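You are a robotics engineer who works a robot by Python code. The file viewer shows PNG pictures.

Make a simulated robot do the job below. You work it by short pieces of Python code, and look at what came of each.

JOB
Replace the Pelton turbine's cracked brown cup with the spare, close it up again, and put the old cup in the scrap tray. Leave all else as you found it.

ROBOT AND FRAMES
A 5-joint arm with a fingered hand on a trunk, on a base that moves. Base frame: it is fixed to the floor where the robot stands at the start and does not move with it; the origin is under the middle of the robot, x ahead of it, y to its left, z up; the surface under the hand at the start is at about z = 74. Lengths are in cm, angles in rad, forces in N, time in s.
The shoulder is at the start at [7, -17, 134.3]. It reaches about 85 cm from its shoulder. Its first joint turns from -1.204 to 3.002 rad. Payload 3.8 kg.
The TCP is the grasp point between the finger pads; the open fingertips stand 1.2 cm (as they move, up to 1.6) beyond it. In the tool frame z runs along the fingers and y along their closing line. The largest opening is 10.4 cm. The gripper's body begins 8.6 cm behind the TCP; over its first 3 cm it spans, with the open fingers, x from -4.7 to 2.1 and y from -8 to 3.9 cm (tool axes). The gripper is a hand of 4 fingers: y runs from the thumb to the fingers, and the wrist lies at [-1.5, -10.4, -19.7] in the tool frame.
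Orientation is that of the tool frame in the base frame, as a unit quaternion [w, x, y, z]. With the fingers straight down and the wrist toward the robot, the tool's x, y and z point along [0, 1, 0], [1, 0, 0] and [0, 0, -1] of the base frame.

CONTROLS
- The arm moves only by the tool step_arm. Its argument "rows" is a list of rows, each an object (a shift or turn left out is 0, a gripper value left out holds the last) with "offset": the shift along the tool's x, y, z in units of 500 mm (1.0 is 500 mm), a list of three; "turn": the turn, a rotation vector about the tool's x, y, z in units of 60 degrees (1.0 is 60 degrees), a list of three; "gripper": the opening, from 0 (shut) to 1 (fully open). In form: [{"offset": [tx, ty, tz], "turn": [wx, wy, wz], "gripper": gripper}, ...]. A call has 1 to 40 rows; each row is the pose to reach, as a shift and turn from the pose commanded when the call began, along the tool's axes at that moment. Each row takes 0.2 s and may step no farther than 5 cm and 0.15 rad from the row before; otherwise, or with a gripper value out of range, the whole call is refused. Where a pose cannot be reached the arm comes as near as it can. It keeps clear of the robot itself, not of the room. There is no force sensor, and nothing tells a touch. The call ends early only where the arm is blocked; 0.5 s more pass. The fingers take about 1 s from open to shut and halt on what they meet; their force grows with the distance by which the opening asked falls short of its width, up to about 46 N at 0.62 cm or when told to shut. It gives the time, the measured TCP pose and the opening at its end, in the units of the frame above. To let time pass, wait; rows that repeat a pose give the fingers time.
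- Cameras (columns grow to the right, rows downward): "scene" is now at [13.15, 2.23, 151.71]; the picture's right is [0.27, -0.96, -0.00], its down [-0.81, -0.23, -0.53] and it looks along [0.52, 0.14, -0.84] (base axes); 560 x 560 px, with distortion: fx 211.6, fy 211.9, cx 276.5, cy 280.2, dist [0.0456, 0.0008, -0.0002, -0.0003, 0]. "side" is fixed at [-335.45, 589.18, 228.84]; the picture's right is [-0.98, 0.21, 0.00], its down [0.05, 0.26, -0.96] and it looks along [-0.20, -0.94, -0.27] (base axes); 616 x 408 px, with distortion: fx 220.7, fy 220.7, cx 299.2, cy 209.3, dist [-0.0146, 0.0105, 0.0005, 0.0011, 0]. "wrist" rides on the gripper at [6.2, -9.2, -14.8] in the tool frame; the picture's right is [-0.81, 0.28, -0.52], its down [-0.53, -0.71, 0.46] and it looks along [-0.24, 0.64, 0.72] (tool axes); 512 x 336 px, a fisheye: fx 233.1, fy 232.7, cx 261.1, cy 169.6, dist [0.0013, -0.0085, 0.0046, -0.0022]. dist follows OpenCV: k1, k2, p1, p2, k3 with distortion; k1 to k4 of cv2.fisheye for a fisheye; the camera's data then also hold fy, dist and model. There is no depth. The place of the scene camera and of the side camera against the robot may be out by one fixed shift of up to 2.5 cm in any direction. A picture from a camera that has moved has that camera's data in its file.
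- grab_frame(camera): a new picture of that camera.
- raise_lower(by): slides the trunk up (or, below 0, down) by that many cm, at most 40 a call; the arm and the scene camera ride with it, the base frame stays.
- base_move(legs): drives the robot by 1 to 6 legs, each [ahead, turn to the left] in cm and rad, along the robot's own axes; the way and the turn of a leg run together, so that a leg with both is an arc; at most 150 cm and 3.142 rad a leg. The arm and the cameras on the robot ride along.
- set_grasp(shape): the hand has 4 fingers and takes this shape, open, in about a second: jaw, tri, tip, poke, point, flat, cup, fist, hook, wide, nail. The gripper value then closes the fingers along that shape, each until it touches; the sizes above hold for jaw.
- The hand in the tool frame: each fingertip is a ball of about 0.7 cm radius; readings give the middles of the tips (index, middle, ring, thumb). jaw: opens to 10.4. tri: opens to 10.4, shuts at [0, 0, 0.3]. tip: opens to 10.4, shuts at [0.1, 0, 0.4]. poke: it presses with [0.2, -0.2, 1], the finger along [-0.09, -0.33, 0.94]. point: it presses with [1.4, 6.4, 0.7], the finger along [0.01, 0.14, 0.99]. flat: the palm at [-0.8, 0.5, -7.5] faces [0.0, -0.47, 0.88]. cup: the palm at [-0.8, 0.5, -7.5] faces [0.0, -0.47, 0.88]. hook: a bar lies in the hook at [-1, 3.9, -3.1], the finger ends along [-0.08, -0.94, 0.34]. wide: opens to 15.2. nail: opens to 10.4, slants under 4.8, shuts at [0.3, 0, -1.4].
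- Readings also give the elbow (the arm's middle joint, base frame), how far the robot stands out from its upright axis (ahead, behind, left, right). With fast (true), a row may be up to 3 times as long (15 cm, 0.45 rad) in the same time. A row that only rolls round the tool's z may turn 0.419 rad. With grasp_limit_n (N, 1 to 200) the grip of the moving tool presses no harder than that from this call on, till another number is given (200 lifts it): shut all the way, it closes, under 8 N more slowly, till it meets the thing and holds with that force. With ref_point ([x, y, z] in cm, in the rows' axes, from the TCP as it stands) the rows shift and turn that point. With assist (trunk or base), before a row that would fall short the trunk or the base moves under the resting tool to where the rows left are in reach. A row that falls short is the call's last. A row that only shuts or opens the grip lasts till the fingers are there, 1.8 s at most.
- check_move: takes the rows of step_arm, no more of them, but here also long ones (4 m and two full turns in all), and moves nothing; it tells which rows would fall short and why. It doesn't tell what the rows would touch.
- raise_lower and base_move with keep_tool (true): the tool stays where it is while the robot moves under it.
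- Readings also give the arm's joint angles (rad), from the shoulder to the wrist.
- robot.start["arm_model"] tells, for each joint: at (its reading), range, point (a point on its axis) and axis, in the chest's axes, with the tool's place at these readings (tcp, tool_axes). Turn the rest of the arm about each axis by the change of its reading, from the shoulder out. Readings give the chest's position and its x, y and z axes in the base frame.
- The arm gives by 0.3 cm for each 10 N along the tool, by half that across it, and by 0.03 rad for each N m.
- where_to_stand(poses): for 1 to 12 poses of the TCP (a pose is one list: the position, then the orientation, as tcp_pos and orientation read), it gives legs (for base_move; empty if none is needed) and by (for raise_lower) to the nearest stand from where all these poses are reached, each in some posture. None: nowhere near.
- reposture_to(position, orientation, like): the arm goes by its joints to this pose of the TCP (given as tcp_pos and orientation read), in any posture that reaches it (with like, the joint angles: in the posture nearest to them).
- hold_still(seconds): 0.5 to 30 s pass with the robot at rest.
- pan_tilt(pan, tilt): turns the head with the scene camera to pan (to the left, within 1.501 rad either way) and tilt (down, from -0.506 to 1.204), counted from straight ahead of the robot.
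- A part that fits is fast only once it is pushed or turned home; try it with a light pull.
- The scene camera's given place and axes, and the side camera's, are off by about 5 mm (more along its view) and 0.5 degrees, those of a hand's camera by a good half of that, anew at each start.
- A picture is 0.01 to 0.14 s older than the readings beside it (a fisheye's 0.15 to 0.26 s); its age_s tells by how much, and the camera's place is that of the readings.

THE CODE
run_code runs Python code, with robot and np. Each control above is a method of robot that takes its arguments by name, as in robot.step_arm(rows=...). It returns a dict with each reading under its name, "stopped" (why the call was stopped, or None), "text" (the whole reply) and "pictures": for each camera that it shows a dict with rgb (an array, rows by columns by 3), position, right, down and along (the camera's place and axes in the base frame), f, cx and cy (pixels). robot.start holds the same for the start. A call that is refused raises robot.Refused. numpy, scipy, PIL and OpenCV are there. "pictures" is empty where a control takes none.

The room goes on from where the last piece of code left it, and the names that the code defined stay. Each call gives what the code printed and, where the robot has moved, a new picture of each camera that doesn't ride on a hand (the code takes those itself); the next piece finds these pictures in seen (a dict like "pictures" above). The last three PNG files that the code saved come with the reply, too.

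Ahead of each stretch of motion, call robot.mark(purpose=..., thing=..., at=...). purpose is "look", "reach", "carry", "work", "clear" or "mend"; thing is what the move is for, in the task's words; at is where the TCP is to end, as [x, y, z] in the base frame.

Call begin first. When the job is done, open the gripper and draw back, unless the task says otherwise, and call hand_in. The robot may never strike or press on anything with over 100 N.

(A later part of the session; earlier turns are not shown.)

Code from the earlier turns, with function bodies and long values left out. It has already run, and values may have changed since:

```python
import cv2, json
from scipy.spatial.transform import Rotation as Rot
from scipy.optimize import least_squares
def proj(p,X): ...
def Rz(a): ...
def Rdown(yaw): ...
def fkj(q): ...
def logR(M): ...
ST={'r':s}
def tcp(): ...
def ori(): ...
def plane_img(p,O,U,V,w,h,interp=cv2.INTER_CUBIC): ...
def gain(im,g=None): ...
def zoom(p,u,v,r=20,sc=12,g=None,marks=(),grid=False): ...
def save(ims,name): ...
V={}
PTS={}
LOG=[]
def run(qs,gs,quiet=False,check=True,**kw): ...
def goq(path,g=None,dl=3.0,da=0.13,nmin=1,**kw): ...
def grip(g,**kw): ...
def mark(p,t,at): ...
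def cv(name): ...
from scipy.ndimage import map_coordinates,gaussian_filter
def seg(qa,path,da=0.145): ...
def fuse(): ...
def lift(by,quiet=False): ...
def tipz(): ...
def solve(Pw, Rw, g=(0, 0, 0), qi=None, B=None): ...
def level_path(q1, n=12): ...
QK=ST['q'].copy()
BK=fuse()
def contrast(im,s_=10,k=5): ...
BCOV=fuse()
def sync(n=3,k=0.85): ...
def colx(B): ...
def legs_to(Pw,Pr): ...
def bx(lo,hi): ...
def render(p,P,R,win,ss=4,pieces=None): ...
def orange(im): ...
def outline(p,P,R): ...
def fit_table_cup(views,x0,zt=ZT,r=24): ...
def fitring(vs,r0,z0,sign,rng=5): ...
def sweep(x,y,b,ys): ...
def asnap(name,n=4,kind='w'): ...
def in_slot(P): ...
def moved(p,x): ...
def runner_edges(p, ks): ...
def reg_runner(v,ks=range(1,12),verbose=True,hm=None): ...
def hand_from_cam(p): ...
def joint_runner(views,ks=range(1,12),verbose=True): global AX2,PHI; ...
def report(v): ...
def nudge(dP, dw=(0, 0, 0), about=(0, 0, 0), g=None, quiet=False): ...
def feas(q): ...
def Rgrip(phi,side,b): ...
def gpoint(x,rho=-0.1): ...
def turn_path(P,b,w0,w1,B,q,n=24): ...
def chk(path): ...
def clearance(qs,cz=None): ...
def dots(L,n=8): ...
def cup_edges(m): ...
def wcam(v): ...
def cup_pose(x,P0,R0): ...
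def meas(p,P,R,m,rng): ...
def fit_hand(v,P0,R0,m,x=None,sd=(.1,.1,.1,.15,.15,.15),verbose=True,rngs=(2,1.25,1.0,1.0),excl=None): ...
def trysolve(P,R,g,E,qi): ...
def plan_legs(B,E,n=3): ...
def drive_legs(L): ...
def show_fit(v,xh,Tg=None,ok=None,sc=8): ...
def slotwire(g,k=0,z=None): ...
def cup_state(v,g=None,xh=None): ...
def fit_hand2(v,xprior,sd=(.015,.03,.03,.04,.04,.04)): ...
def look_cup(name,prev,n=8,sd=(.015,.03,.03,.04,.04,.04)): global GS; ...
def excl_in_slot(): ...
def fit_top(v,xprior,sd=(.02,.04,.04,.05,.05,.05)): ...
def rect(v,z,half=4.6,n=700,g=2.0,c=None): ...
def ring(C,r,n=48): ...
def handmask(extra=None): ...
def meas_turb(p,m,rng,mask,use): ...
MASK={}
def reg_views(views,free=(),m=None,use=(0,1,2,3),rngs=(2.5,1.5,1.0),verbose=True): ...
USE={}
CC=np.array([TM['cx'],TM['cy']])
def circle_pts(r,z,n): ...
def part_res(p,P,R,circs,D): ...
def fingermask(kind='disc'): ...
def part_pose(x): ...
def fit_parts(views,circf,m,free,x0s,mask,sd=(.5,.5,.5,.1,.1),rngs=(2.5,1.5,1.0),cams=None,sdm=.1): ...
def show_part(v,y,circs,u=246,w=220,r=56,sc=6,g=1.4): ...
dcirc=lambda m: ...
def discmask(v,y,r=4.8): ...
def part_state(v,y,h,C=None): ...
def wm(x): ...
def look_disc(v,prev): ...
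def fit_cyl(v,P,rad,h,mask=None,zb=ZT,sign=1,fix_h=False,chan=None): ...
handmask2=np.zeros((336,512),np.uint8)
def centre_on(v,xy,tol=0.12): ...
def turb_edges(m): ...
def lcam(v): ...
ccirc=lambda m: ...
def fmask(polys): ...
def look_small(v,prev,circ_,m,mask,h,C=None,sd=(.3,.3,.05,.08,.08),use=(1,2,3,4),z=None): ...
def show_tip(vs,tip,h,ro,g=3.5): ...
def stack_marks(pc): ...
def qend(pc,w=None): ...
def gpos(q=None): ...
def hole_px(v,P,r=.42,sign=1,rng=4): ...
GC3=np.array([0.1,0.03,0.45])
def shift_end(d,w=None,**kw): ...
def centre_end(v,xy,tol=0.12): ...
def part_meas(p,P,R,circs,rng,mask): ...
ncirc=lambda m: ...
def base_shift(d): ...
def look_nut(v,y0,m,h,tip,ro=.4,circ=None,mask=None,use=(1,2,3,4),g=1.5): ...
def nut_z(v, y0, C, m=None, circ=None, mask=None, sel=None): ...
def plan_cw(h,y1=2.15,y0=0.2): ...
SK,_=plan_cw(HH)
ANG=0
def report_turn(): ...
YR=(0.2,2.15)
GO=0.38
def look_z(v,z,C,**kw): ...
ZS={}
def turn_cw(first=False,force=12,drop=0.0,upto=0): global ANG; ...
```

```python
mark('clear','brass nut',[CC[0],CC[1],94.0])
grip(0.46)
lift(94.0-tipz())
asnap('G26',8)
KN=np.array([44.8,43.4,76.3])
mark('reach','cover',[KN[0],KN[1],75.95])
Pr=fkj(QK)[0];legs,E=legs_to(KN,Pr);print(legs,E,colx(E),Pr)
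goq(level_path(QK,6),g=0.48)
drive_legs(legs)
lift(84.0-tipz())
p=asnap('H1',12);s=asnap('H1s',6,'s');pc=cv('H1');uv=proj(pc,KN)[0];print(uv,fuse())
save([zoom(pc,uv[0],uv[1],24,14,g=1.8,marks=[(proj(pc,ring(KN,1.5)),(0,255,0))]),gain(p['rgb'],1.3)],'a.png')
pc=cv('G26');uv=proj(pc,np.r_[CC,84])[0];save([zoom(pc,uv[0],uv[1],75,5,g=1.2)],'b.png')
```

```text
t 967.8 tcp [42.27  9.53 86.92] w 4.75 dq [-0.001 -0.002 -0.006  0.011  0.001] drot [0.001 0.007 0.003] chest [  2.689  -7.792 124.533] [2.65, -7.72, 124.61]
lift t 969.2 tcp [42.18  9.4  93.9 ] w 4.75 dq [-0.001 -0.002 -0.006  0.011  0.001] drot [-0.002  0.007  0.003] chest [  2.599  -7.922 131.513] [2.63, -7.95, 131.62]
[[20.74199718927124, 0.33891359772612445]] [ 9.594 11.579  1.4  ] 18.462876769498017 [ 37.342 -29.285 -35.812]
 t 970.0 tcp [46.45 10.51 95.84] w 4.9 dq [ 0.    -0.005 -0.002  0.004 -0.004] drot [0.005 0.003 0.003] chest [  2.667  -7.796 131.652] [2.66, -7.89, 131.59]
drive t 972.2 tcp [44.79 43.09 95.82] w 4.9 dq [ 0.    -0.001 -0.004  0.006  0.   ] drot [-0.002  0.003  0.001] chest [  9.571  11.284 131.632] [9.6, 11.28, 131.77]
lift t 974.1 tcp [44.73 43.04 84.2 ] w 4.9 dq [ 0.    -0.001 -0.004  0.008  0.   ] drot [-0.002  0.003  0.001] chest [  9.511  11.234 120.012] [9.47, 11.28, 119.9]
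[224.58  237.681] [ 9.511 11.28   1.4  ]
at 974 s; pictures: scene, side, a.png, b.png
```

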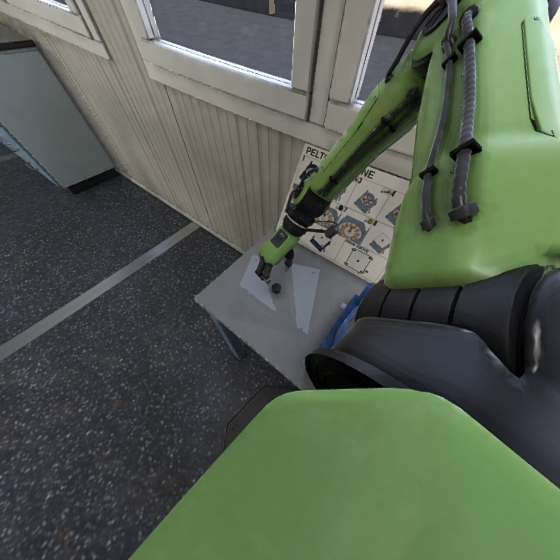

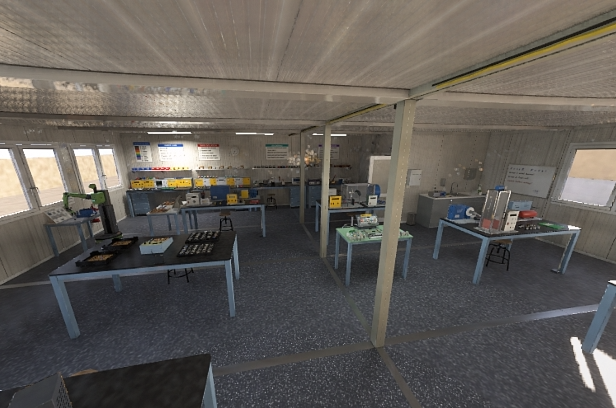

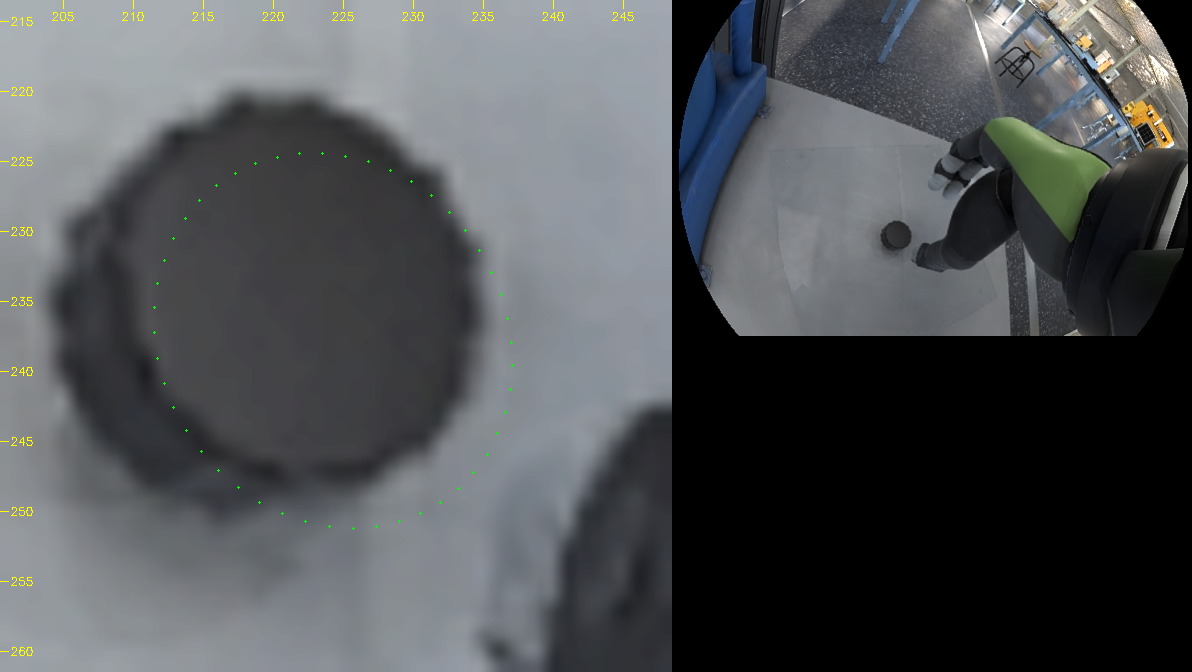

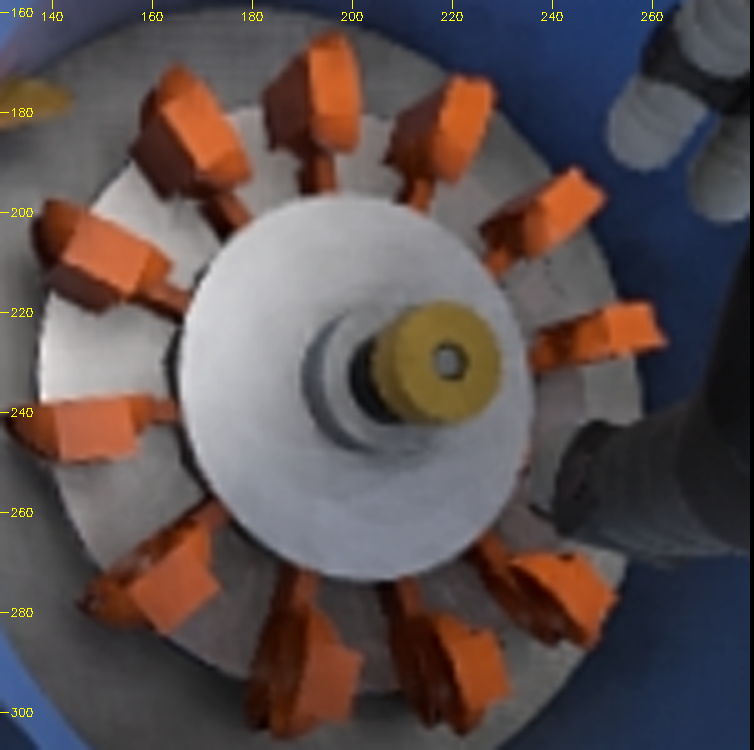

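```python
asnap('H1',24)
xk=fit_cyl('H1',KN,1.5,1.5,zb=74.9,mask=handmask2*0);print(xk)
pc=cv('H1');c0=xk[:2]
def topv(pc,c,z,half=18,n=900,yaw=0,k=6):
    R=Rz(yaw);q_=dict(pc);q_['rgb']=contrast(pc['rgb'],8,k)
    return plane_img(q_,np.r_[c,z]+R@[half,half,0],R@[0,-2*half,0],R@[-2*half,0,0],n,n)
save([topv(pc,c0,74.5)],'a.png');save([cv2.resize(contrast(pc['rgb'],8,6),None,fx=2.5,fy=2.5,interpolation=cv2.INTER_CUBIC)],'b.png')
save([cv2.resize(contrast(V[v][0]['rgb'],8,4),None,fx=1.5,fy=1.5,interpolation=cv2.INTER_CUBIC) for v in('K3','K4')],'c.png')
```

```text
H1 cyl [44.459 43.064  1.548  1.429] 72
[44.459 43.064  1.548  1.429]
at 974 s; pictures: a.png, b.png, c.png
```

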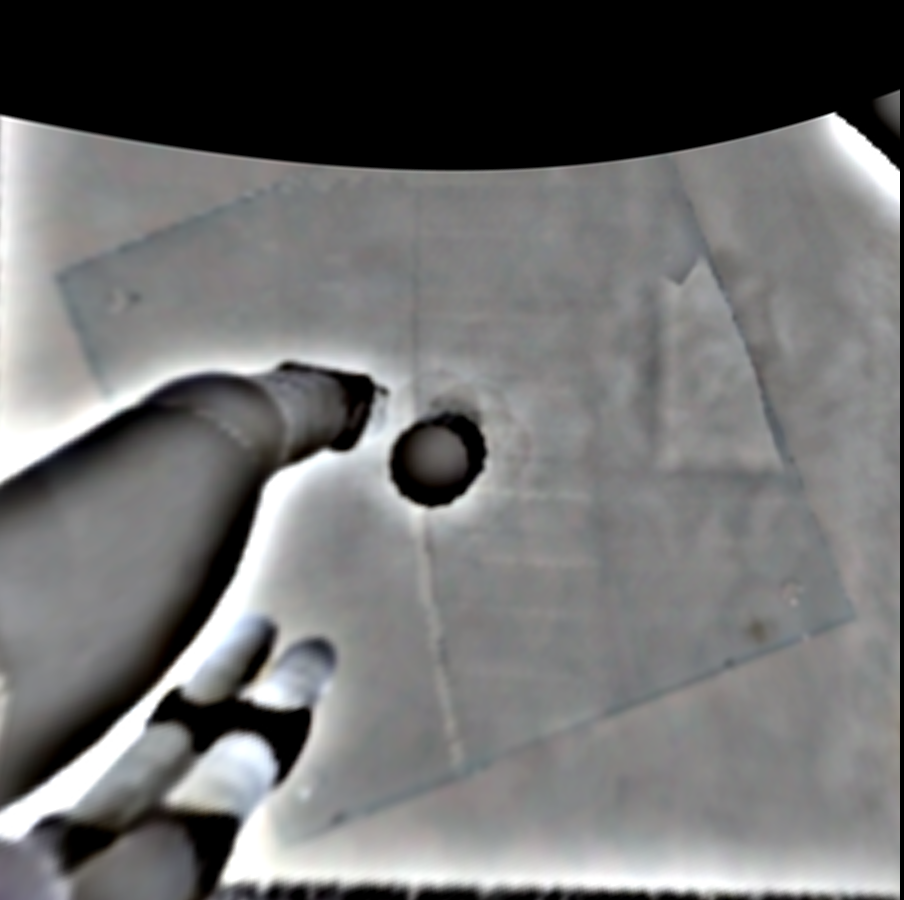

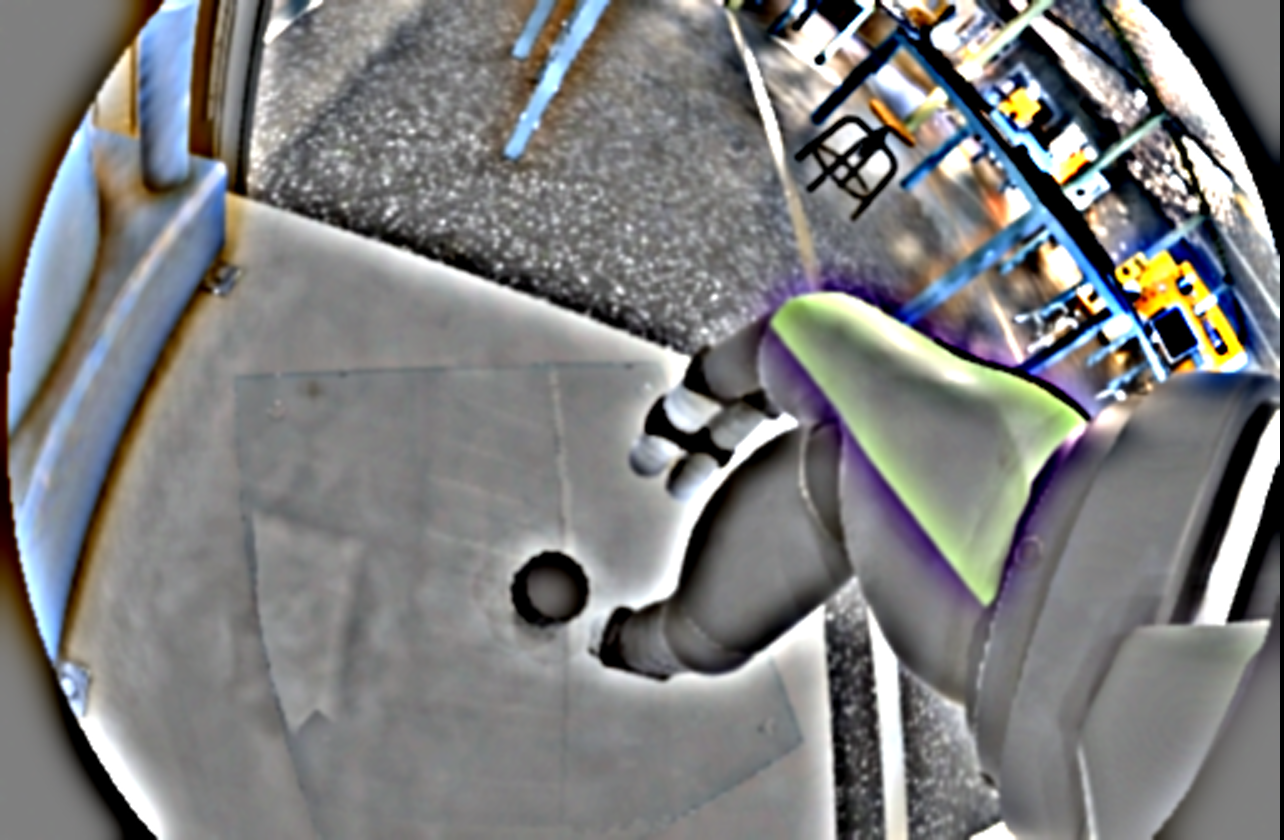

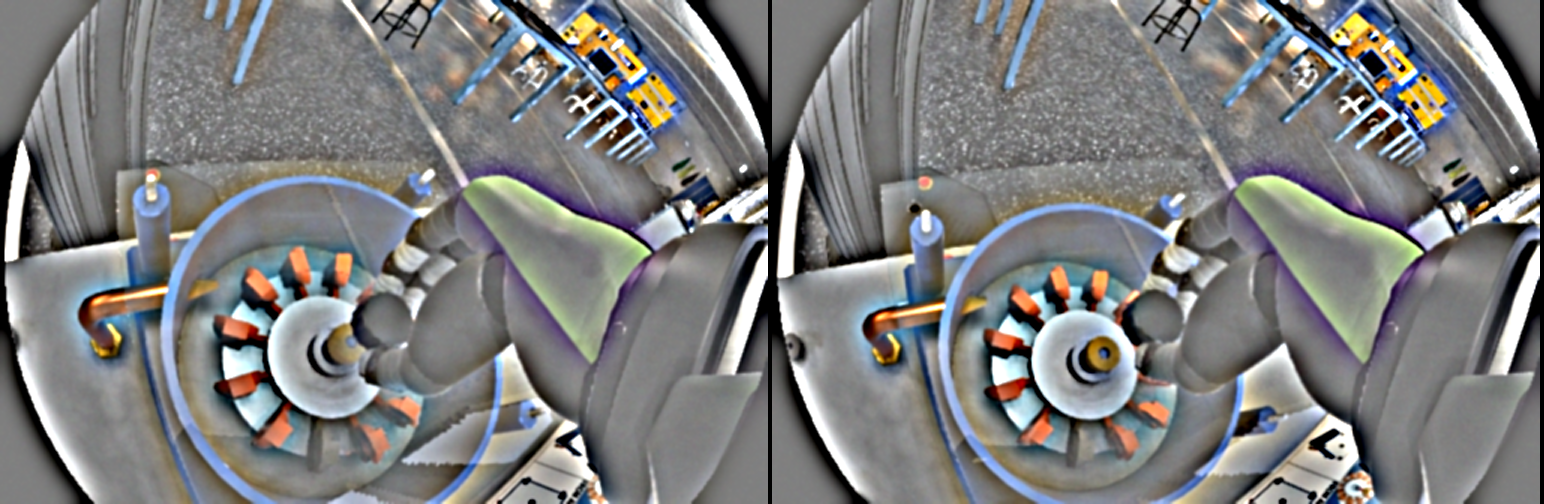

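```python
import linecache
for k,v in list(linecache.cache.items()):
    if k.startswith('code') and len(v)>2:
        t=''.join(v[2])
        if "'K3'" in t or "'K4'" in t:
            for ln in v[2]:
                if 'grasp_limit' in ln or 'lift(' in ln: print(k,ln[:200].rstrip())
xk=fit_cyl('H1',KN,1.5,1.5,zb=75.1,mask=handmask2*0)
Ph,Rh=hand_from_cam(cv('H1'));print(xk[:2]-(Ph+Rh@GC3)[:2])
save([zoom(wcam(v),254,215,30,7,g=2) for v in('K2','K3','K4')],'b.png')
```

```text
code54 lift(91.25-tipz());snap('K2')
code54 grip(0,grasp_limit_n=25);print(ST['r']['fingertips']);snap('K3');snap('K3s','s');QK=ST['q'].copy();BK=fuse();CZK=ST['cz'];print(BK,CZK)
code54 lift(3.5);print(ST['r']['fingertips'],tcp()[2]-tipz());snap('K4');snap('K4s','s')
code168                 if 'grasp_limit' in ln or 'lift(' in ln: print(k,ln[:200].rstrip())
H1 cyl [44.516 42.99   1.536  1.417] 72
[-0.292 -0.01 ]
at 974 s; pictures: b.png
```

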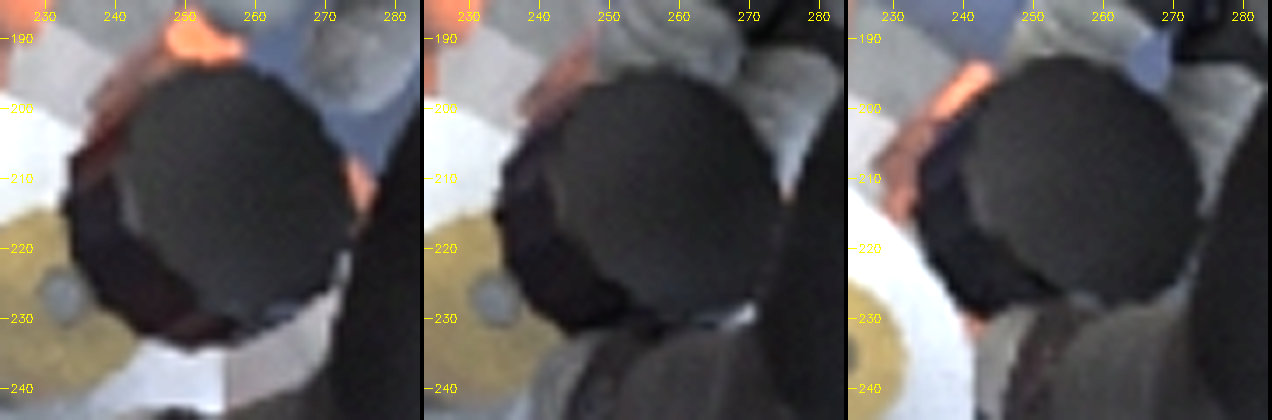

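```python
sync(3)
q1,dz=nudge([-0.29,0.0]);goq(q1,nmin=2)
lift(76.0-0.5*(tipz()+tcp()[2]))
asnap('H2',8)
run([ST['q']]*6,[0]*6,check=False,grasp_limit_n=25)
asnap('H3',16);print(ST['r']['fingertips'])
save([zoom(wcam(v),254,215,30,7,g=2) for v in('H2','H3','K4')],'b.png')
save([topv(cv(v),xk[:2],74.5,n=700) for v in('H2','H3')],'a.png')
```

```text
sync 3 [ 0.    -0.002 -0.003  0.005 -0.001]
nudge dz 0.12
 t 974.7 tcp [44.48 43.04 84.19] w 4.9 dq [-0.001  0.001 -0.001  0.    -0.   ] drot [-0.003 -0.002 -0.001] chest [  9.515  11.247 119.869] [9.5, 11.29, 119.9]
lift t 976.2 tcp [44.42 43.13 76.05] w 4.9 dq [ 0.001  0.003 -0.001  0.004  0.002] drot [-0.002  0.     0.001] chest [  9.455  11.337 111.729] [9.5, 11.29, 111.66]
 t 978.7 tcp [44.5  43.19 75.98] w 2.26 dq [-0.001  0.003 -0.001  0.002  0.002] drot [-0.002  0.     0.001] chest [  9.535  11.397 111.659] [9.55, 11.3, 111.66]
[[0.89, 1.85, 0.31], [-0.89, 1.79, 0.44], [-2.59, -0.58, -6.49], [-0.06, -1.93, 0.3]]
at 979 s; pictures: scene, side, b.png, a.png
```

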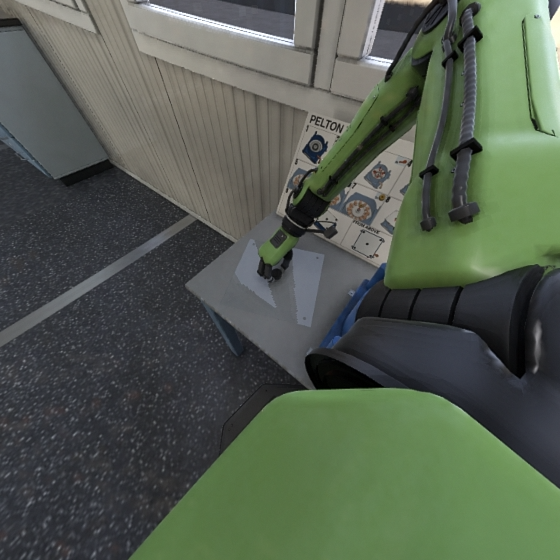

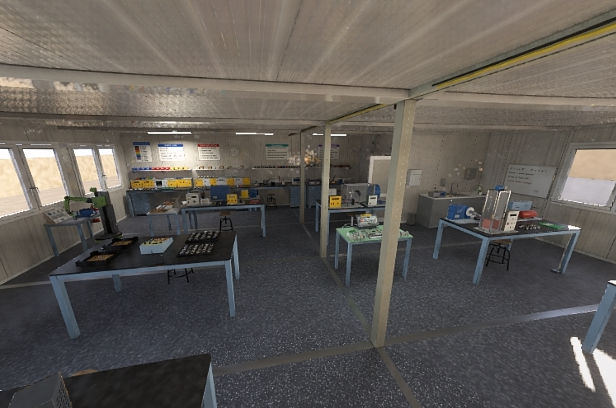

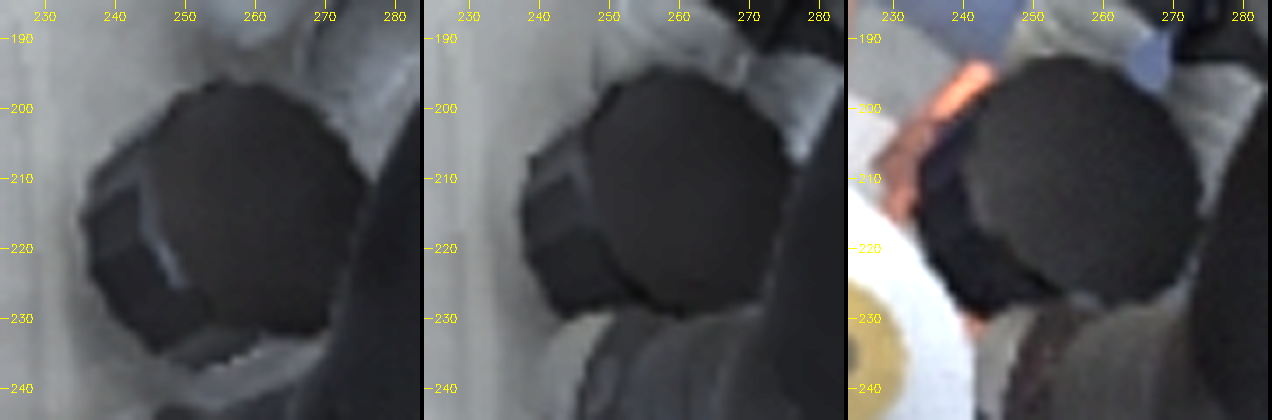

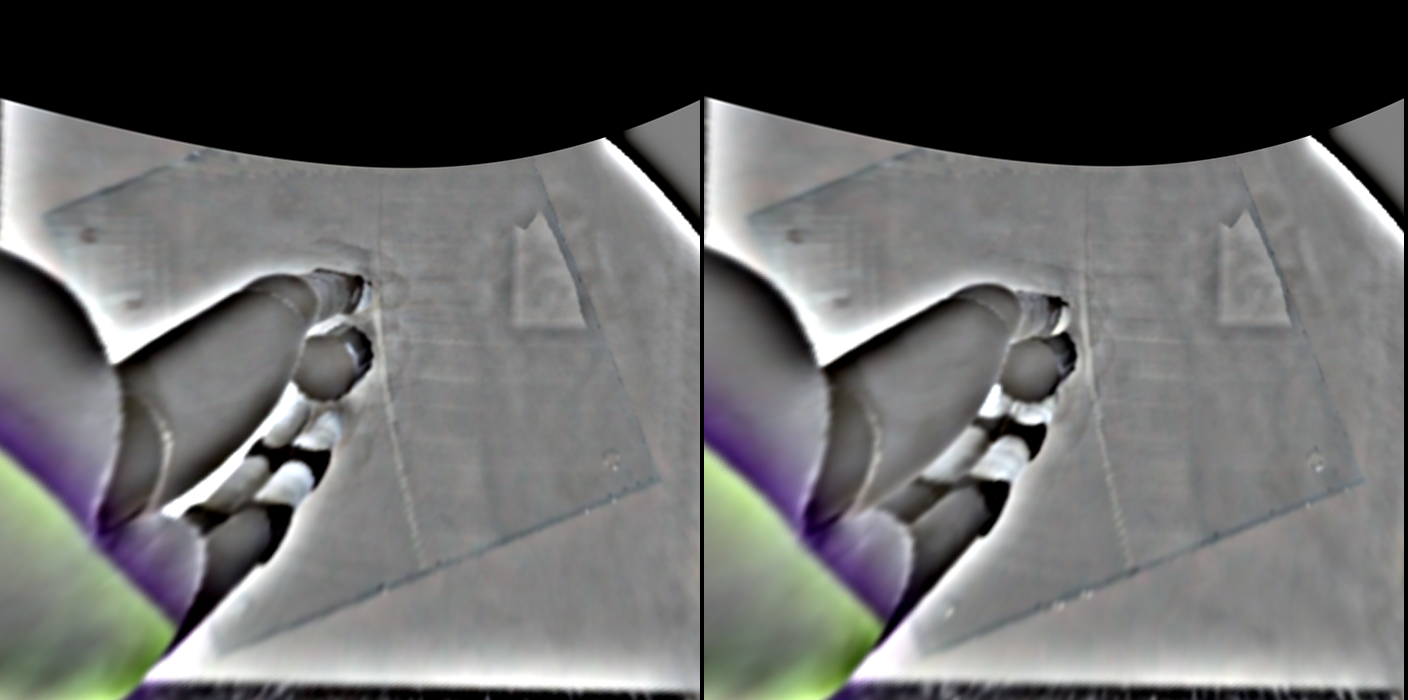

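```python
mark('carry','cover',[CC[0],CC[1],91.3])
lift(18.8)
asnap('H4',24);asnap('H4s',6,'s');print(ST['r']['fingertips'])
save([cv2.resize(contrast(V['H4'][0]['rgb'],8,6),None,fx=2.5,fy=2.5,interpolation=cv2.INTER_CUBIC)],'b.png')
Ph,Rh=hand_from_cam(cv('H4'));Ph3,_=hand_from_cam(cv('H3'))
save([topv(cv('H3'),xk[:2],74.5,n=700),topv(cv('H4'),xk[:2]+(Ph-Ph3)[:2],74.5+(Ph-Ph3)[2],n=700)],'a.png')
```

```text
lift t 981.2 tcp [44.45 42.97 94.82] w 2.19 dq [-0.002 -0.002  0.001 -0.002 -0.002] drot [-0.002  0.     0.001] chest [  9.485  11.177 130.499] [9.52, 11.37, 130.53]
[[0.86, 1.91, 0.34], [-0.79, 1.78, 0.39], [-2.52, -0.42, -6.53], [-0.06, -1.93, 0.3]]
at 981 s; pictures: scene, side, b.png, a.png
```

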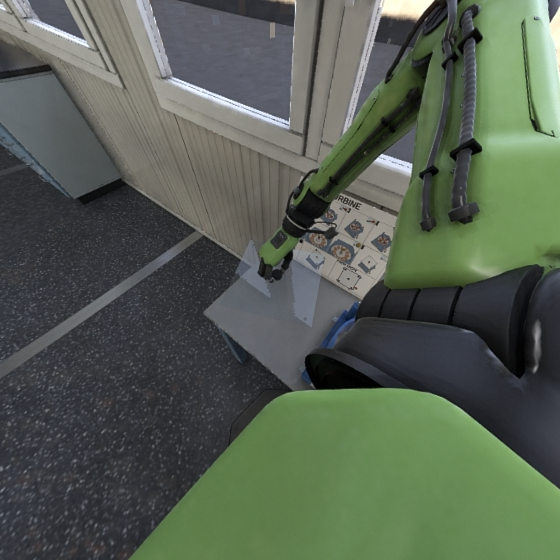

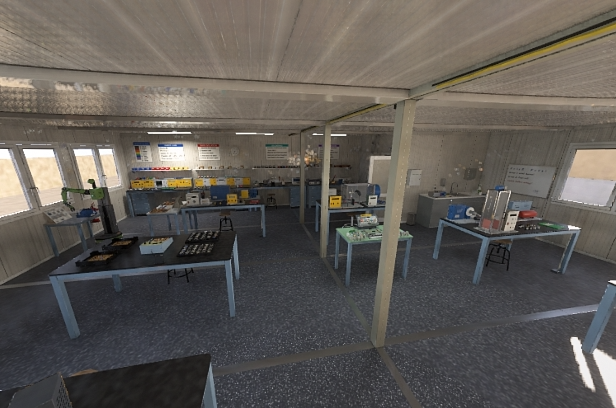

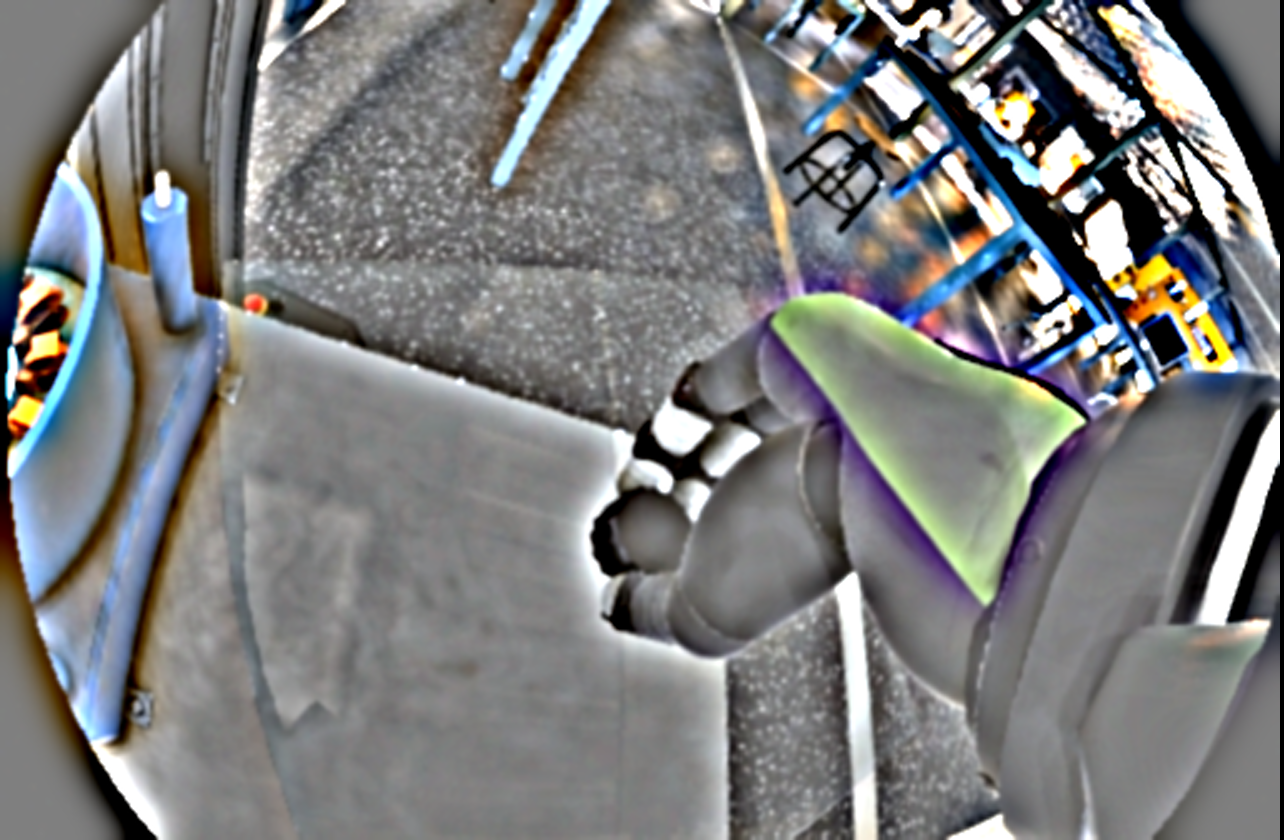

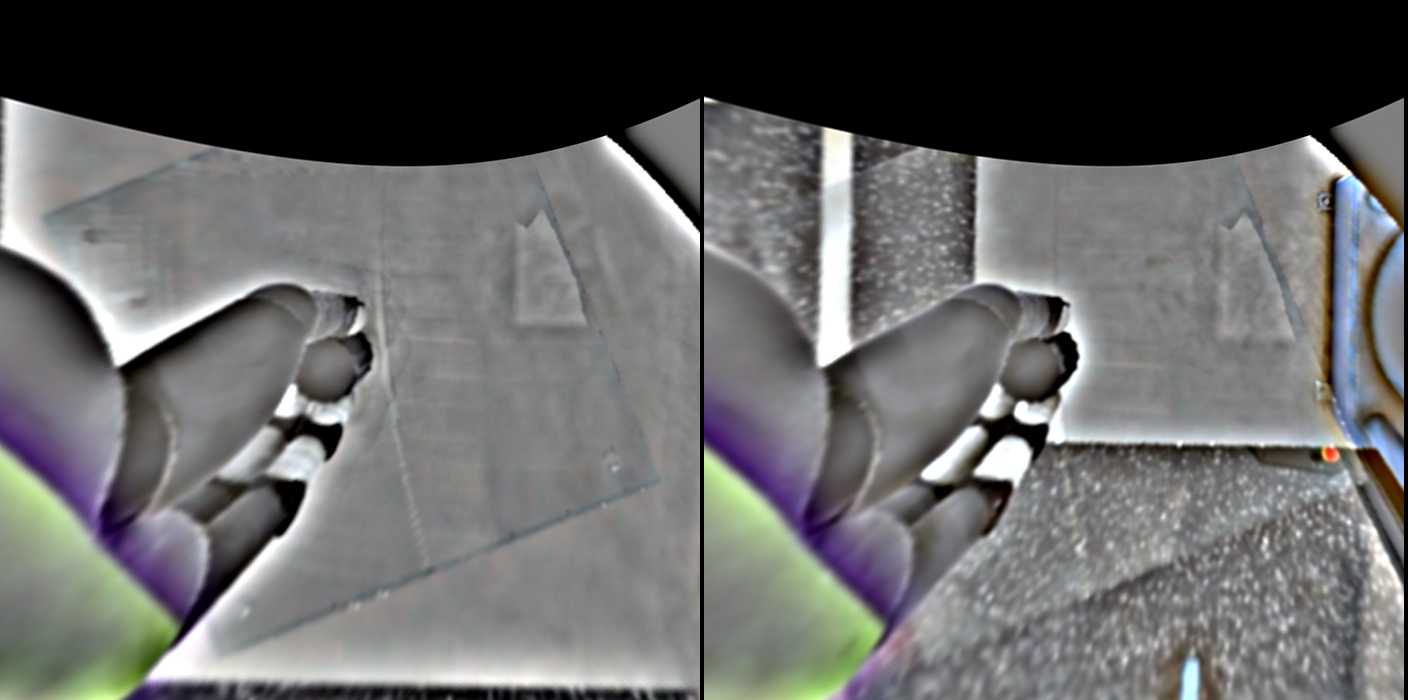

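```python
B=fuse();w_now=logR(ori()@Rdown(0).T)[2];print(B,w_now)
WT=w_now-0.377-0.017
for Pr in[fkj(ST['q'])[0][:2],(36,-28.5),(38,-29),(37,-30),(35.7,-28.2)]:
    legs,E=legs_to(CC,Pr)
    q,c=solve(np.r_[CC,91.3],Rdown(WT),[0,0,0],B=E);print(Pr,np.round(legs,3).tolist(),E,q,'h',c-91.3,'tipz',ST['cz']-(c-91.3))
```

```text
[ 9.5   11.283  1.4  ] 2.8033851140087394
[ 37.285 -29.037] [[-27.671, -0.183]] [  2.322 -15.401   1.216] [-0.925  2.068  1.979  0.282  1.074] h 36.499046075671885 tipz 93.99176431695182
(36, -28.5) [[-25.406, -0.216]] [  2.515 -13.093   1.184] [-0.949  2.058  2.003  0.264  1.027] h 37.27772973148565 tipz 93.21308066113805
(38, -29) [[-28.431, -0.182]] [  2.143 -16.139   1.218] [-0.908  2.085  1.971  0.297  1.098] h 35.77349976618133 tipz 94.71731062644237
(37, -30) [[-28.77, -0.138]] [  2.666 -16.64    1.262] [-0.941  2.029  1.963  0.266  1.071] h 37.45286535437073 tipz 93.03794503825297
(35.7, -28.2) [[-24.613, -0.232]] [  2.54  -12.268   1.167] [-0.952  2.062  2.012  0.262  1.015] h 37.316750476641246 tipz 93.17405991598245
at 981 s; pictures: none, as the robot has not moved
```

```python
legs,E=legs_to(CC,(38,-29))
drive_legs(legs)
q,c=solve(np.r_[CC+[-0.1,0],91.3],Rdown(WT),[0,0,0]);print(q,ST['cz']-(c-91.3))
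lp=level_path(q,5);print([round(fkj(k)[0][2]+ST['cz'],2) for k in lp])
if min(fkj(k)[0][2]+ST['cz'] for k in lp)>93.8: goq(lp,da=0.07)
asnap('H5',24);asnap('H5s',8,'s');print(ST['r']['fingertips'])
save([cv2.resize(gain(V['H5'][0]['rgb'],1.2),None,fx=2.5,fy=2.5,interpolation=cv2.INTER_CUBIC)],'b.png')
```

```text
drive t 983.5 tcp [42.2   9.2  94.75] w 2.19 dq [-0.001 -0.     0.001  0.    -0.   ] drot [-0.001  0.002  0.   ] chest [  2.211 -15.984 130.429] [2.3, -15.86, 130.49]
[-0.921  2.068  1.974  0.284  1.083] 94.11452248304357
[np.float64(94.67), np.float64(94.53), np.float64(94.39), np.float64(94.25), np.float64(94.11)]
 t 984.9 tcp [42.44  9.55 94.01] w 2.19 dq [-0.002 -0.003 -0.     0.002 -0.008] drot [ 0.    -0.     0.002] chest [  2.275 -15.798 130.386] [2.23, -15.75, 130.62]
[[0.86, 1.91, 0.34], [-0.79, 1.68, 0.38], [-2.52, -0.42, -6.53], [-0.06, -1.93, 0.3]]
at 985 s; pictures: scene, side, b.png
```

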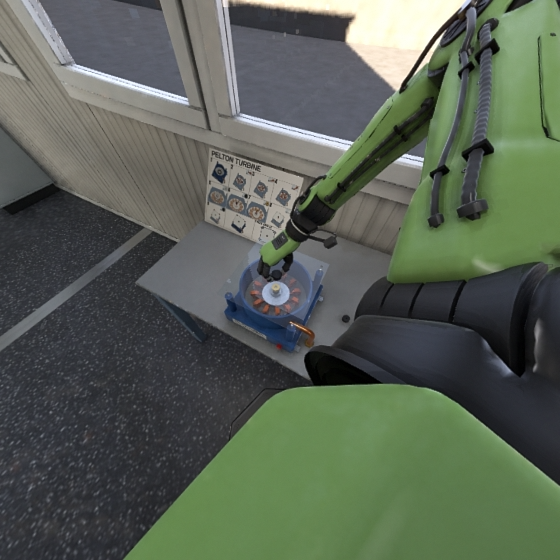

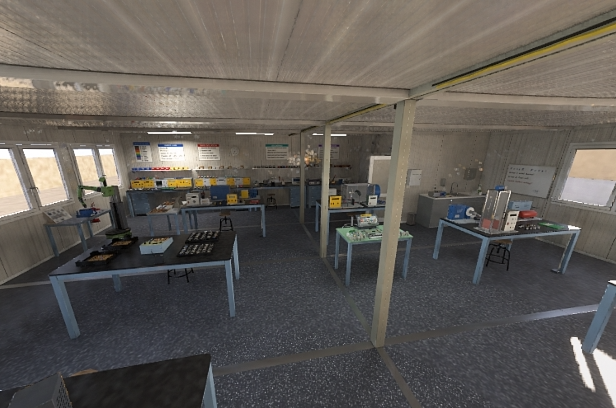

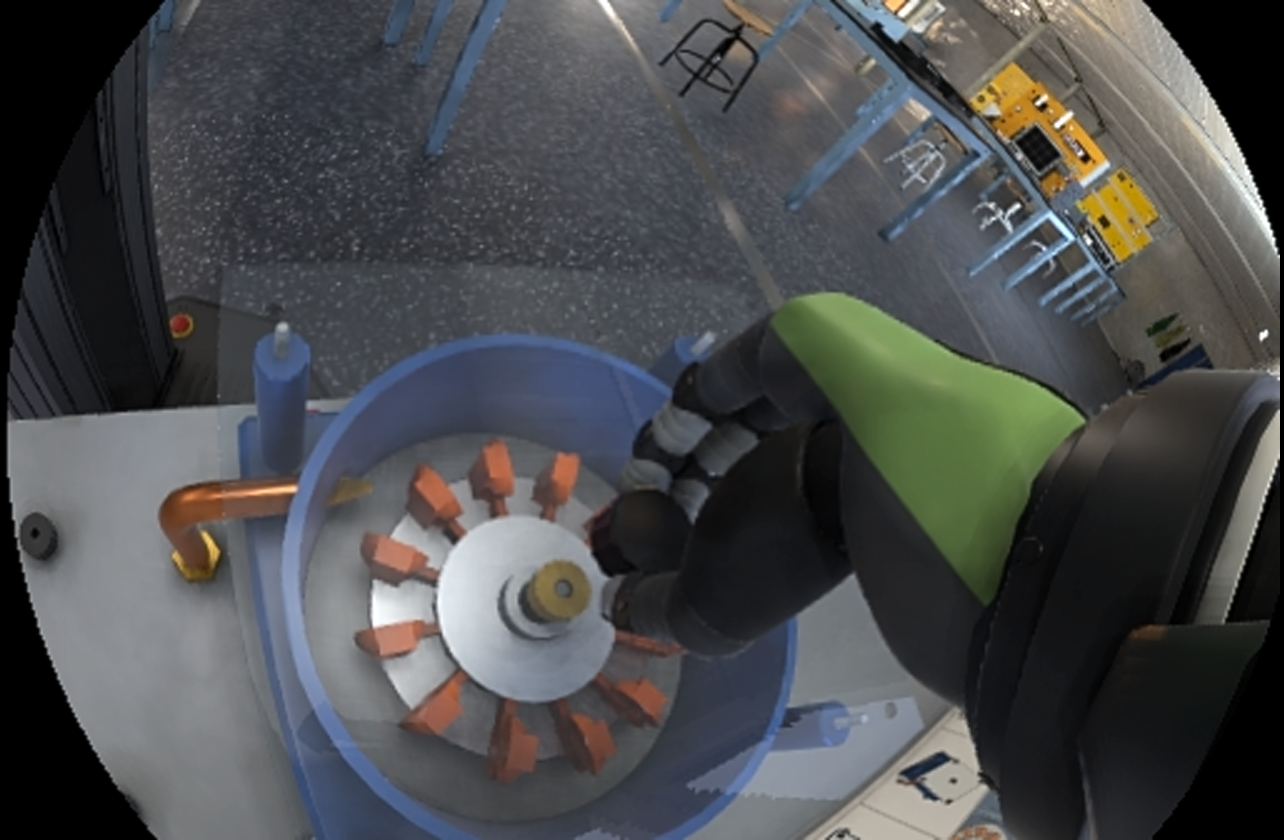

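```python
asnap('H5',40)
v='H5';USE[v]=(1,2,3,4);MASK[v]=handmask();reg_views([v]);pc=cv(v);print(hand_from_cam(pc)[0],tipz())
YT=-0.017
STUD={k:np.r_[CC+Rz(YT)[:2,:2]@np.array(s)*10.48,90.86] for k,s in dict(FL=(1,1),FR=(1,-1),NL=(-1,1),NR=(-1,-1)).items()};print(STUD,{k:PTS[k] for k in STUD})
def stretch(p,u,v,r,sc,marks=()):
    q_=dict(p);im=p['rgb'].astype(float);sub=im[max(int(v)-r,0):int(v)+r,max(int(u)-r,0):int(u)+r];lo,hi=np.percentile(sub,1),np.percentile(sub,90)
    q_['rgb']=np.clip((im-lo)/(hi-lo)*220+10,0,255).astype(np.uint8);return zoom(q_,u,v,r,sc,g=1.0,marks=marks)
ims=[]
for k in('NR','NL','FL'):
    uv=proj(pc,STUD[k]+[0,0,.8])[0];ims.append(stretch(pc,uv[0],uv[1],26,9,[(proj(pc,ring(STUD[k],.25,10)),(0,255,0))]))
save(ims,'b.png')
for v in('K3','K4'): USE[v]=(2,3,4);MASK[v]=handmask()
reg_views(['K3','K4']);ims=[];pc=cv('K3')
for k in('NR','NL','FL'):
    uv=proj(pc,STUD[k]-[0,0,.8])[0];ims.append(stretch(pc,uv[0],uv[1],26,9,[(proj(pc,ring(STUD[k],.25,10)),(0,255,0))]))
save(ims,'c.png')
```

```text
H5 [-0.    -0.002  0.     0.004 -0.011  0.044] [(16, 0.29), (56, 0.18), (56, 0.17)]
[42.606  9.375 94.221] 94.11452248304357
{'FL': array([53.149, 19.792, 90.86 ]), 'FR': array([52.793, -1.165, 90.86 ]), 'NL': array([32.192, 20.148, 90.86 ]), 'NR': array([31.836, -0.809, 90.86 ])} {'FL': array([53.155, 19.821, 91.047]), 'FR': array([52.766, -1.143, 91.022]), 'NL': array([32.195, 20.207, 91.068]), 'NR': array([31.8  , -0.758, 91.053])}
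K3 [-0.004 -0.001 -0.     0.066  0.023  0.118] [(51, 0.18), (56, 0.2)]
K4 [-0.005 -0.    -0.     0.041  0.227  0.147] [(56, 0.15), (59, 0.18)]
at 985 s; pictures: b.png, c.png
```

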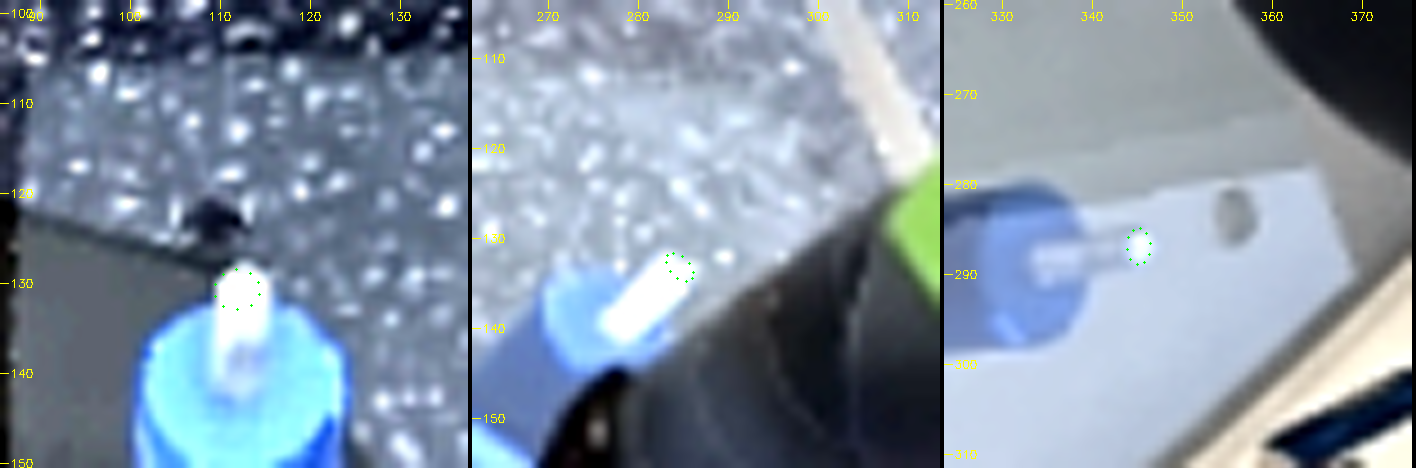

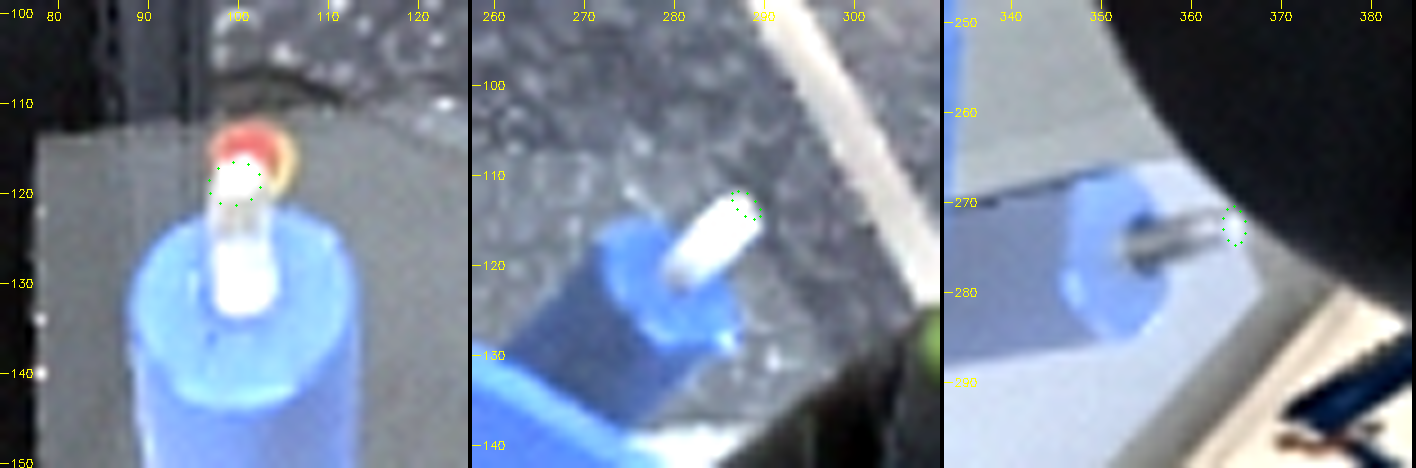

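```python
CVM=dict(a=12.3,hk=2.15,rk=1.53,kh=1.42,b=10.48)   # origin: middle of the top face
def cov_pose(x): return np.array(x[:3]),Rot.from_rotvec([x[3],x[4],0]).as_matrix()@Rz(x[5])
SEG=[((-1,-.95),(-1,.55),40,(-1,0)),((-.93,-1),(-.5,-1),16,(0,-1)),((1,.62),(1,.97),10,(1,0)),((.8,1),(.97,1),6,(0,1))]
def cov_pts(m):
    X=[];N=[];K=[]
    for i,(a,b,n,nn) in enumerate(SEG):
        for t in np.linspace(0,1,n): X.append(np.r_[(np.array(a)*(1-t)+np.array(b)*t)*m['a'],0]);N.append(np.r_[nn,0]);K.append(i)
    return np.array(X,float),np.array(N,float),np.array(K)
def cov_meas(p,x,m,rng):
    P,R=cov_pose(x);X,Nl,K=cov_pts(m);Xw=P+X@R.T;Nw=Nl@R.T;Tn=np.cross(R[:,2],Nw);Q=proj(p,Xw);D=proj(p,Xw+.05*Tn)-Q;D/=np.linalg.norm(D,axis=1)[:,None];N=np.c_[-D[:,1],D[:,0]];N*=np.sign(((proj(p,Xw+.05*Nw)-Q)*N).sum(1))[:,None]
    im=p['rgb'].astype(float);t=np.arange(-rng-1.5,rng+1.51,.25);s=np.arange(-3,3.1,1.)
    Pp=Q[:,None,None,:]+t[None,:,None,None]*N[:,None,None,:]+s[None,None,:,None]*D[:,None,None,:]
    g=im[...,2]*1.0+im[...,1]*.3-im[...,0]*.3;pr=np.percentile(map_coordinates(g,[Pp[...,1],Pp[...,0]],order=1,mode='nearest'),30,axis=2)
    d=-(pr[:,6:]-pr[:,:-6]);tt=t[3:-3];w=np.clip(d-0.5*d.max(1,keepdims=True),0,None);i=d.argmax(1);w*=np.abs(tt[None]-tt[i][:,None])<1.3;off=(w*tt).sum(1)/(w.sum(1)+1e-9)
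    ok=(d.max(1)>4)&(np.abs(tt[i])<rng-.1)&(handmask()[np.clip(Q[:,1].astype(int),0,335),np.clip(Q[:,0].astype(int),0,511)]==0)|((K>=2)&(d.max(1)>8)&(np.abs(tt[i])<rng-.1))
    return Q+off[:,None]*N,N,ok
KMK=fmask([[(240,229),(250,226),(268,226),(280,240),(240,245)],[(275,212),(280,195),(290,195),(290,240),(270,240)]])
kcirc=lambda m:[(m['rk'],m['hk']-m['kh'],48,1,0),(m['rk'],m['hk'],48,-1,0)]
def fit_cover(v,x,holes,m=None,free=(),prior=None,rngs=(3.5,2,1.5),knob=True):
    m=dict(CVM if m is None else m);p=cv(v);free=list(free);x=np.r_[x,[m[k] for k in free]];x0=x.copy();sd=np.r_[[1,1,.12,.03,.03,.1] if prior is None else prior,[.2]*len(free)]
    for rng in rngs:
        mm=dict(m,**dict(zip(free,x[6:])));Tg,N,ok=cov_meas(p,x,mm,rng);DK=part_meas(p,*cov_pose(x),kcirc(mm),rng,KMK)
        def f(x):
            mm=dict(m,**dict(zip(free,x[6:])));P,R=cov_pose(x);r=[((proj(p,P+cov_pts(mm)[0]@R.T)-Tg)*N).sum(1)[ok]/.6,(x-x0)/sd]
            if knob: r.append(part_res(p,P,R,kcirc(mm),DK)/1.2)
            for (s1,s2),(u,sg) in holes.items(): r.append((proj(p,P+R@[s1*mm['b'],s2*mm['b'],0])[0]-u)/sg)
            return np.concatenate(r)
        r=least_squares(f,x,loss='soft_l1');x=r.x
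    s=np.sqrt(np.diag(np.linalg.pinv(r.jac.T@r.jac)));mm=dict(m,**dict(zip(free,x[6:])));P,R=cov_pose(x);K=cov_pts(mm)[2];e=((proj(p,P+cov_pts(mm)[0]@R.T)-Tg)*N).sum(1)
    print(v,x,'sd',s,[(int((ok&(K==k)).sum()),round(float(np.median(e[ok&(K==k)])),2)) for k in range(4) if (ok&(K==k)).any()],'holes',[(proj(p,P+R@[s1*mm['b'],s2*mm['b'],0])[0]-u).round(2) for (s1,s2),(u,sg) in holes.items()])
    for k,s_ in dict(FL=(1,1),FR=(1,-1),NL=(-1,1),NR=(-1,-1)).items(): print('   ',k,P+R@[s_[0]*mm['b'],s_[1]*mm['b'],-.45]-STUD[k])
    im=cv2.resize(gain(p['rgb'],1.3),None,fx=3,fy=3,interpolation=cv2.INTER_CUBIC)
    for u in np.vstack([proj(p,P+cov_pts(mm)[0]@R.T)]+[proj(p,P+circle_pts(*c[:3])[0]@R.T) for c in kcirc(mm)]): cv2.circle(im,tuple(np.int32((u+.5)*3)),1,(0,255,0),-1)
    for u in Tg[ok]: cv2.circle(im,tuple(np.int32((u+.5)*3)),1,(255,0,255),-1)
    save([im[270:,180:1200]],'a.png');return x[:6],mm
x3,CV2=fit_cover('K3',np.r_[CC,89.6,0,0,YT],{(1,1):((355.0,274.8),.4)},free=['a','hk','rk'],prior=[.05,.05,.1,.002,.002,.004])
x5,_=fit_cover('H5',np.r_[CC,92.47,0,0,YT],{(1,1):((355.8,283.6),.25),(-1,-1):((109.2,122.8),.5)},m=CV2)
```

```text
K3 [42.491  9.417 89.503 -0.001  0.    -0.013 12.431  2.352  1.523] sd [0.021 0.053 0.07  0.002 0.002 0.002 0.054 0.058 0.026] [(39, -0.0), (11, -0.09), (10, 0.09), (3, 0.06)] holes [array([ 0.04, -0.21])]
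    FL [-0.038 -0.038 -1.819]
    FR [ 0.035 -0.039 -1.802]
    NL [-0.039 -0.111 -1.812]
    NR [ 0.034 -0.112 -1.795]
H5 [42.434  9.302 92.408  0.017  0.002 -0.004] sd [0.032 0.021 0.019 0.003 0.003 0.002] [(35, -0.04), (15, -0.02), (10, 0.02), (4, -0.23)] holes [array([0.02, 0.1 ]), array([-0.49, -0.75])]
    FL [-0.193 -0.047  1.257]
    FR [ 0.077 -0.047  0.899]
    NL [-0.196 -0.317  1.297]
    NR [ 0.074 -0.317  0.939]
at 985 s; pictures: a.png
```

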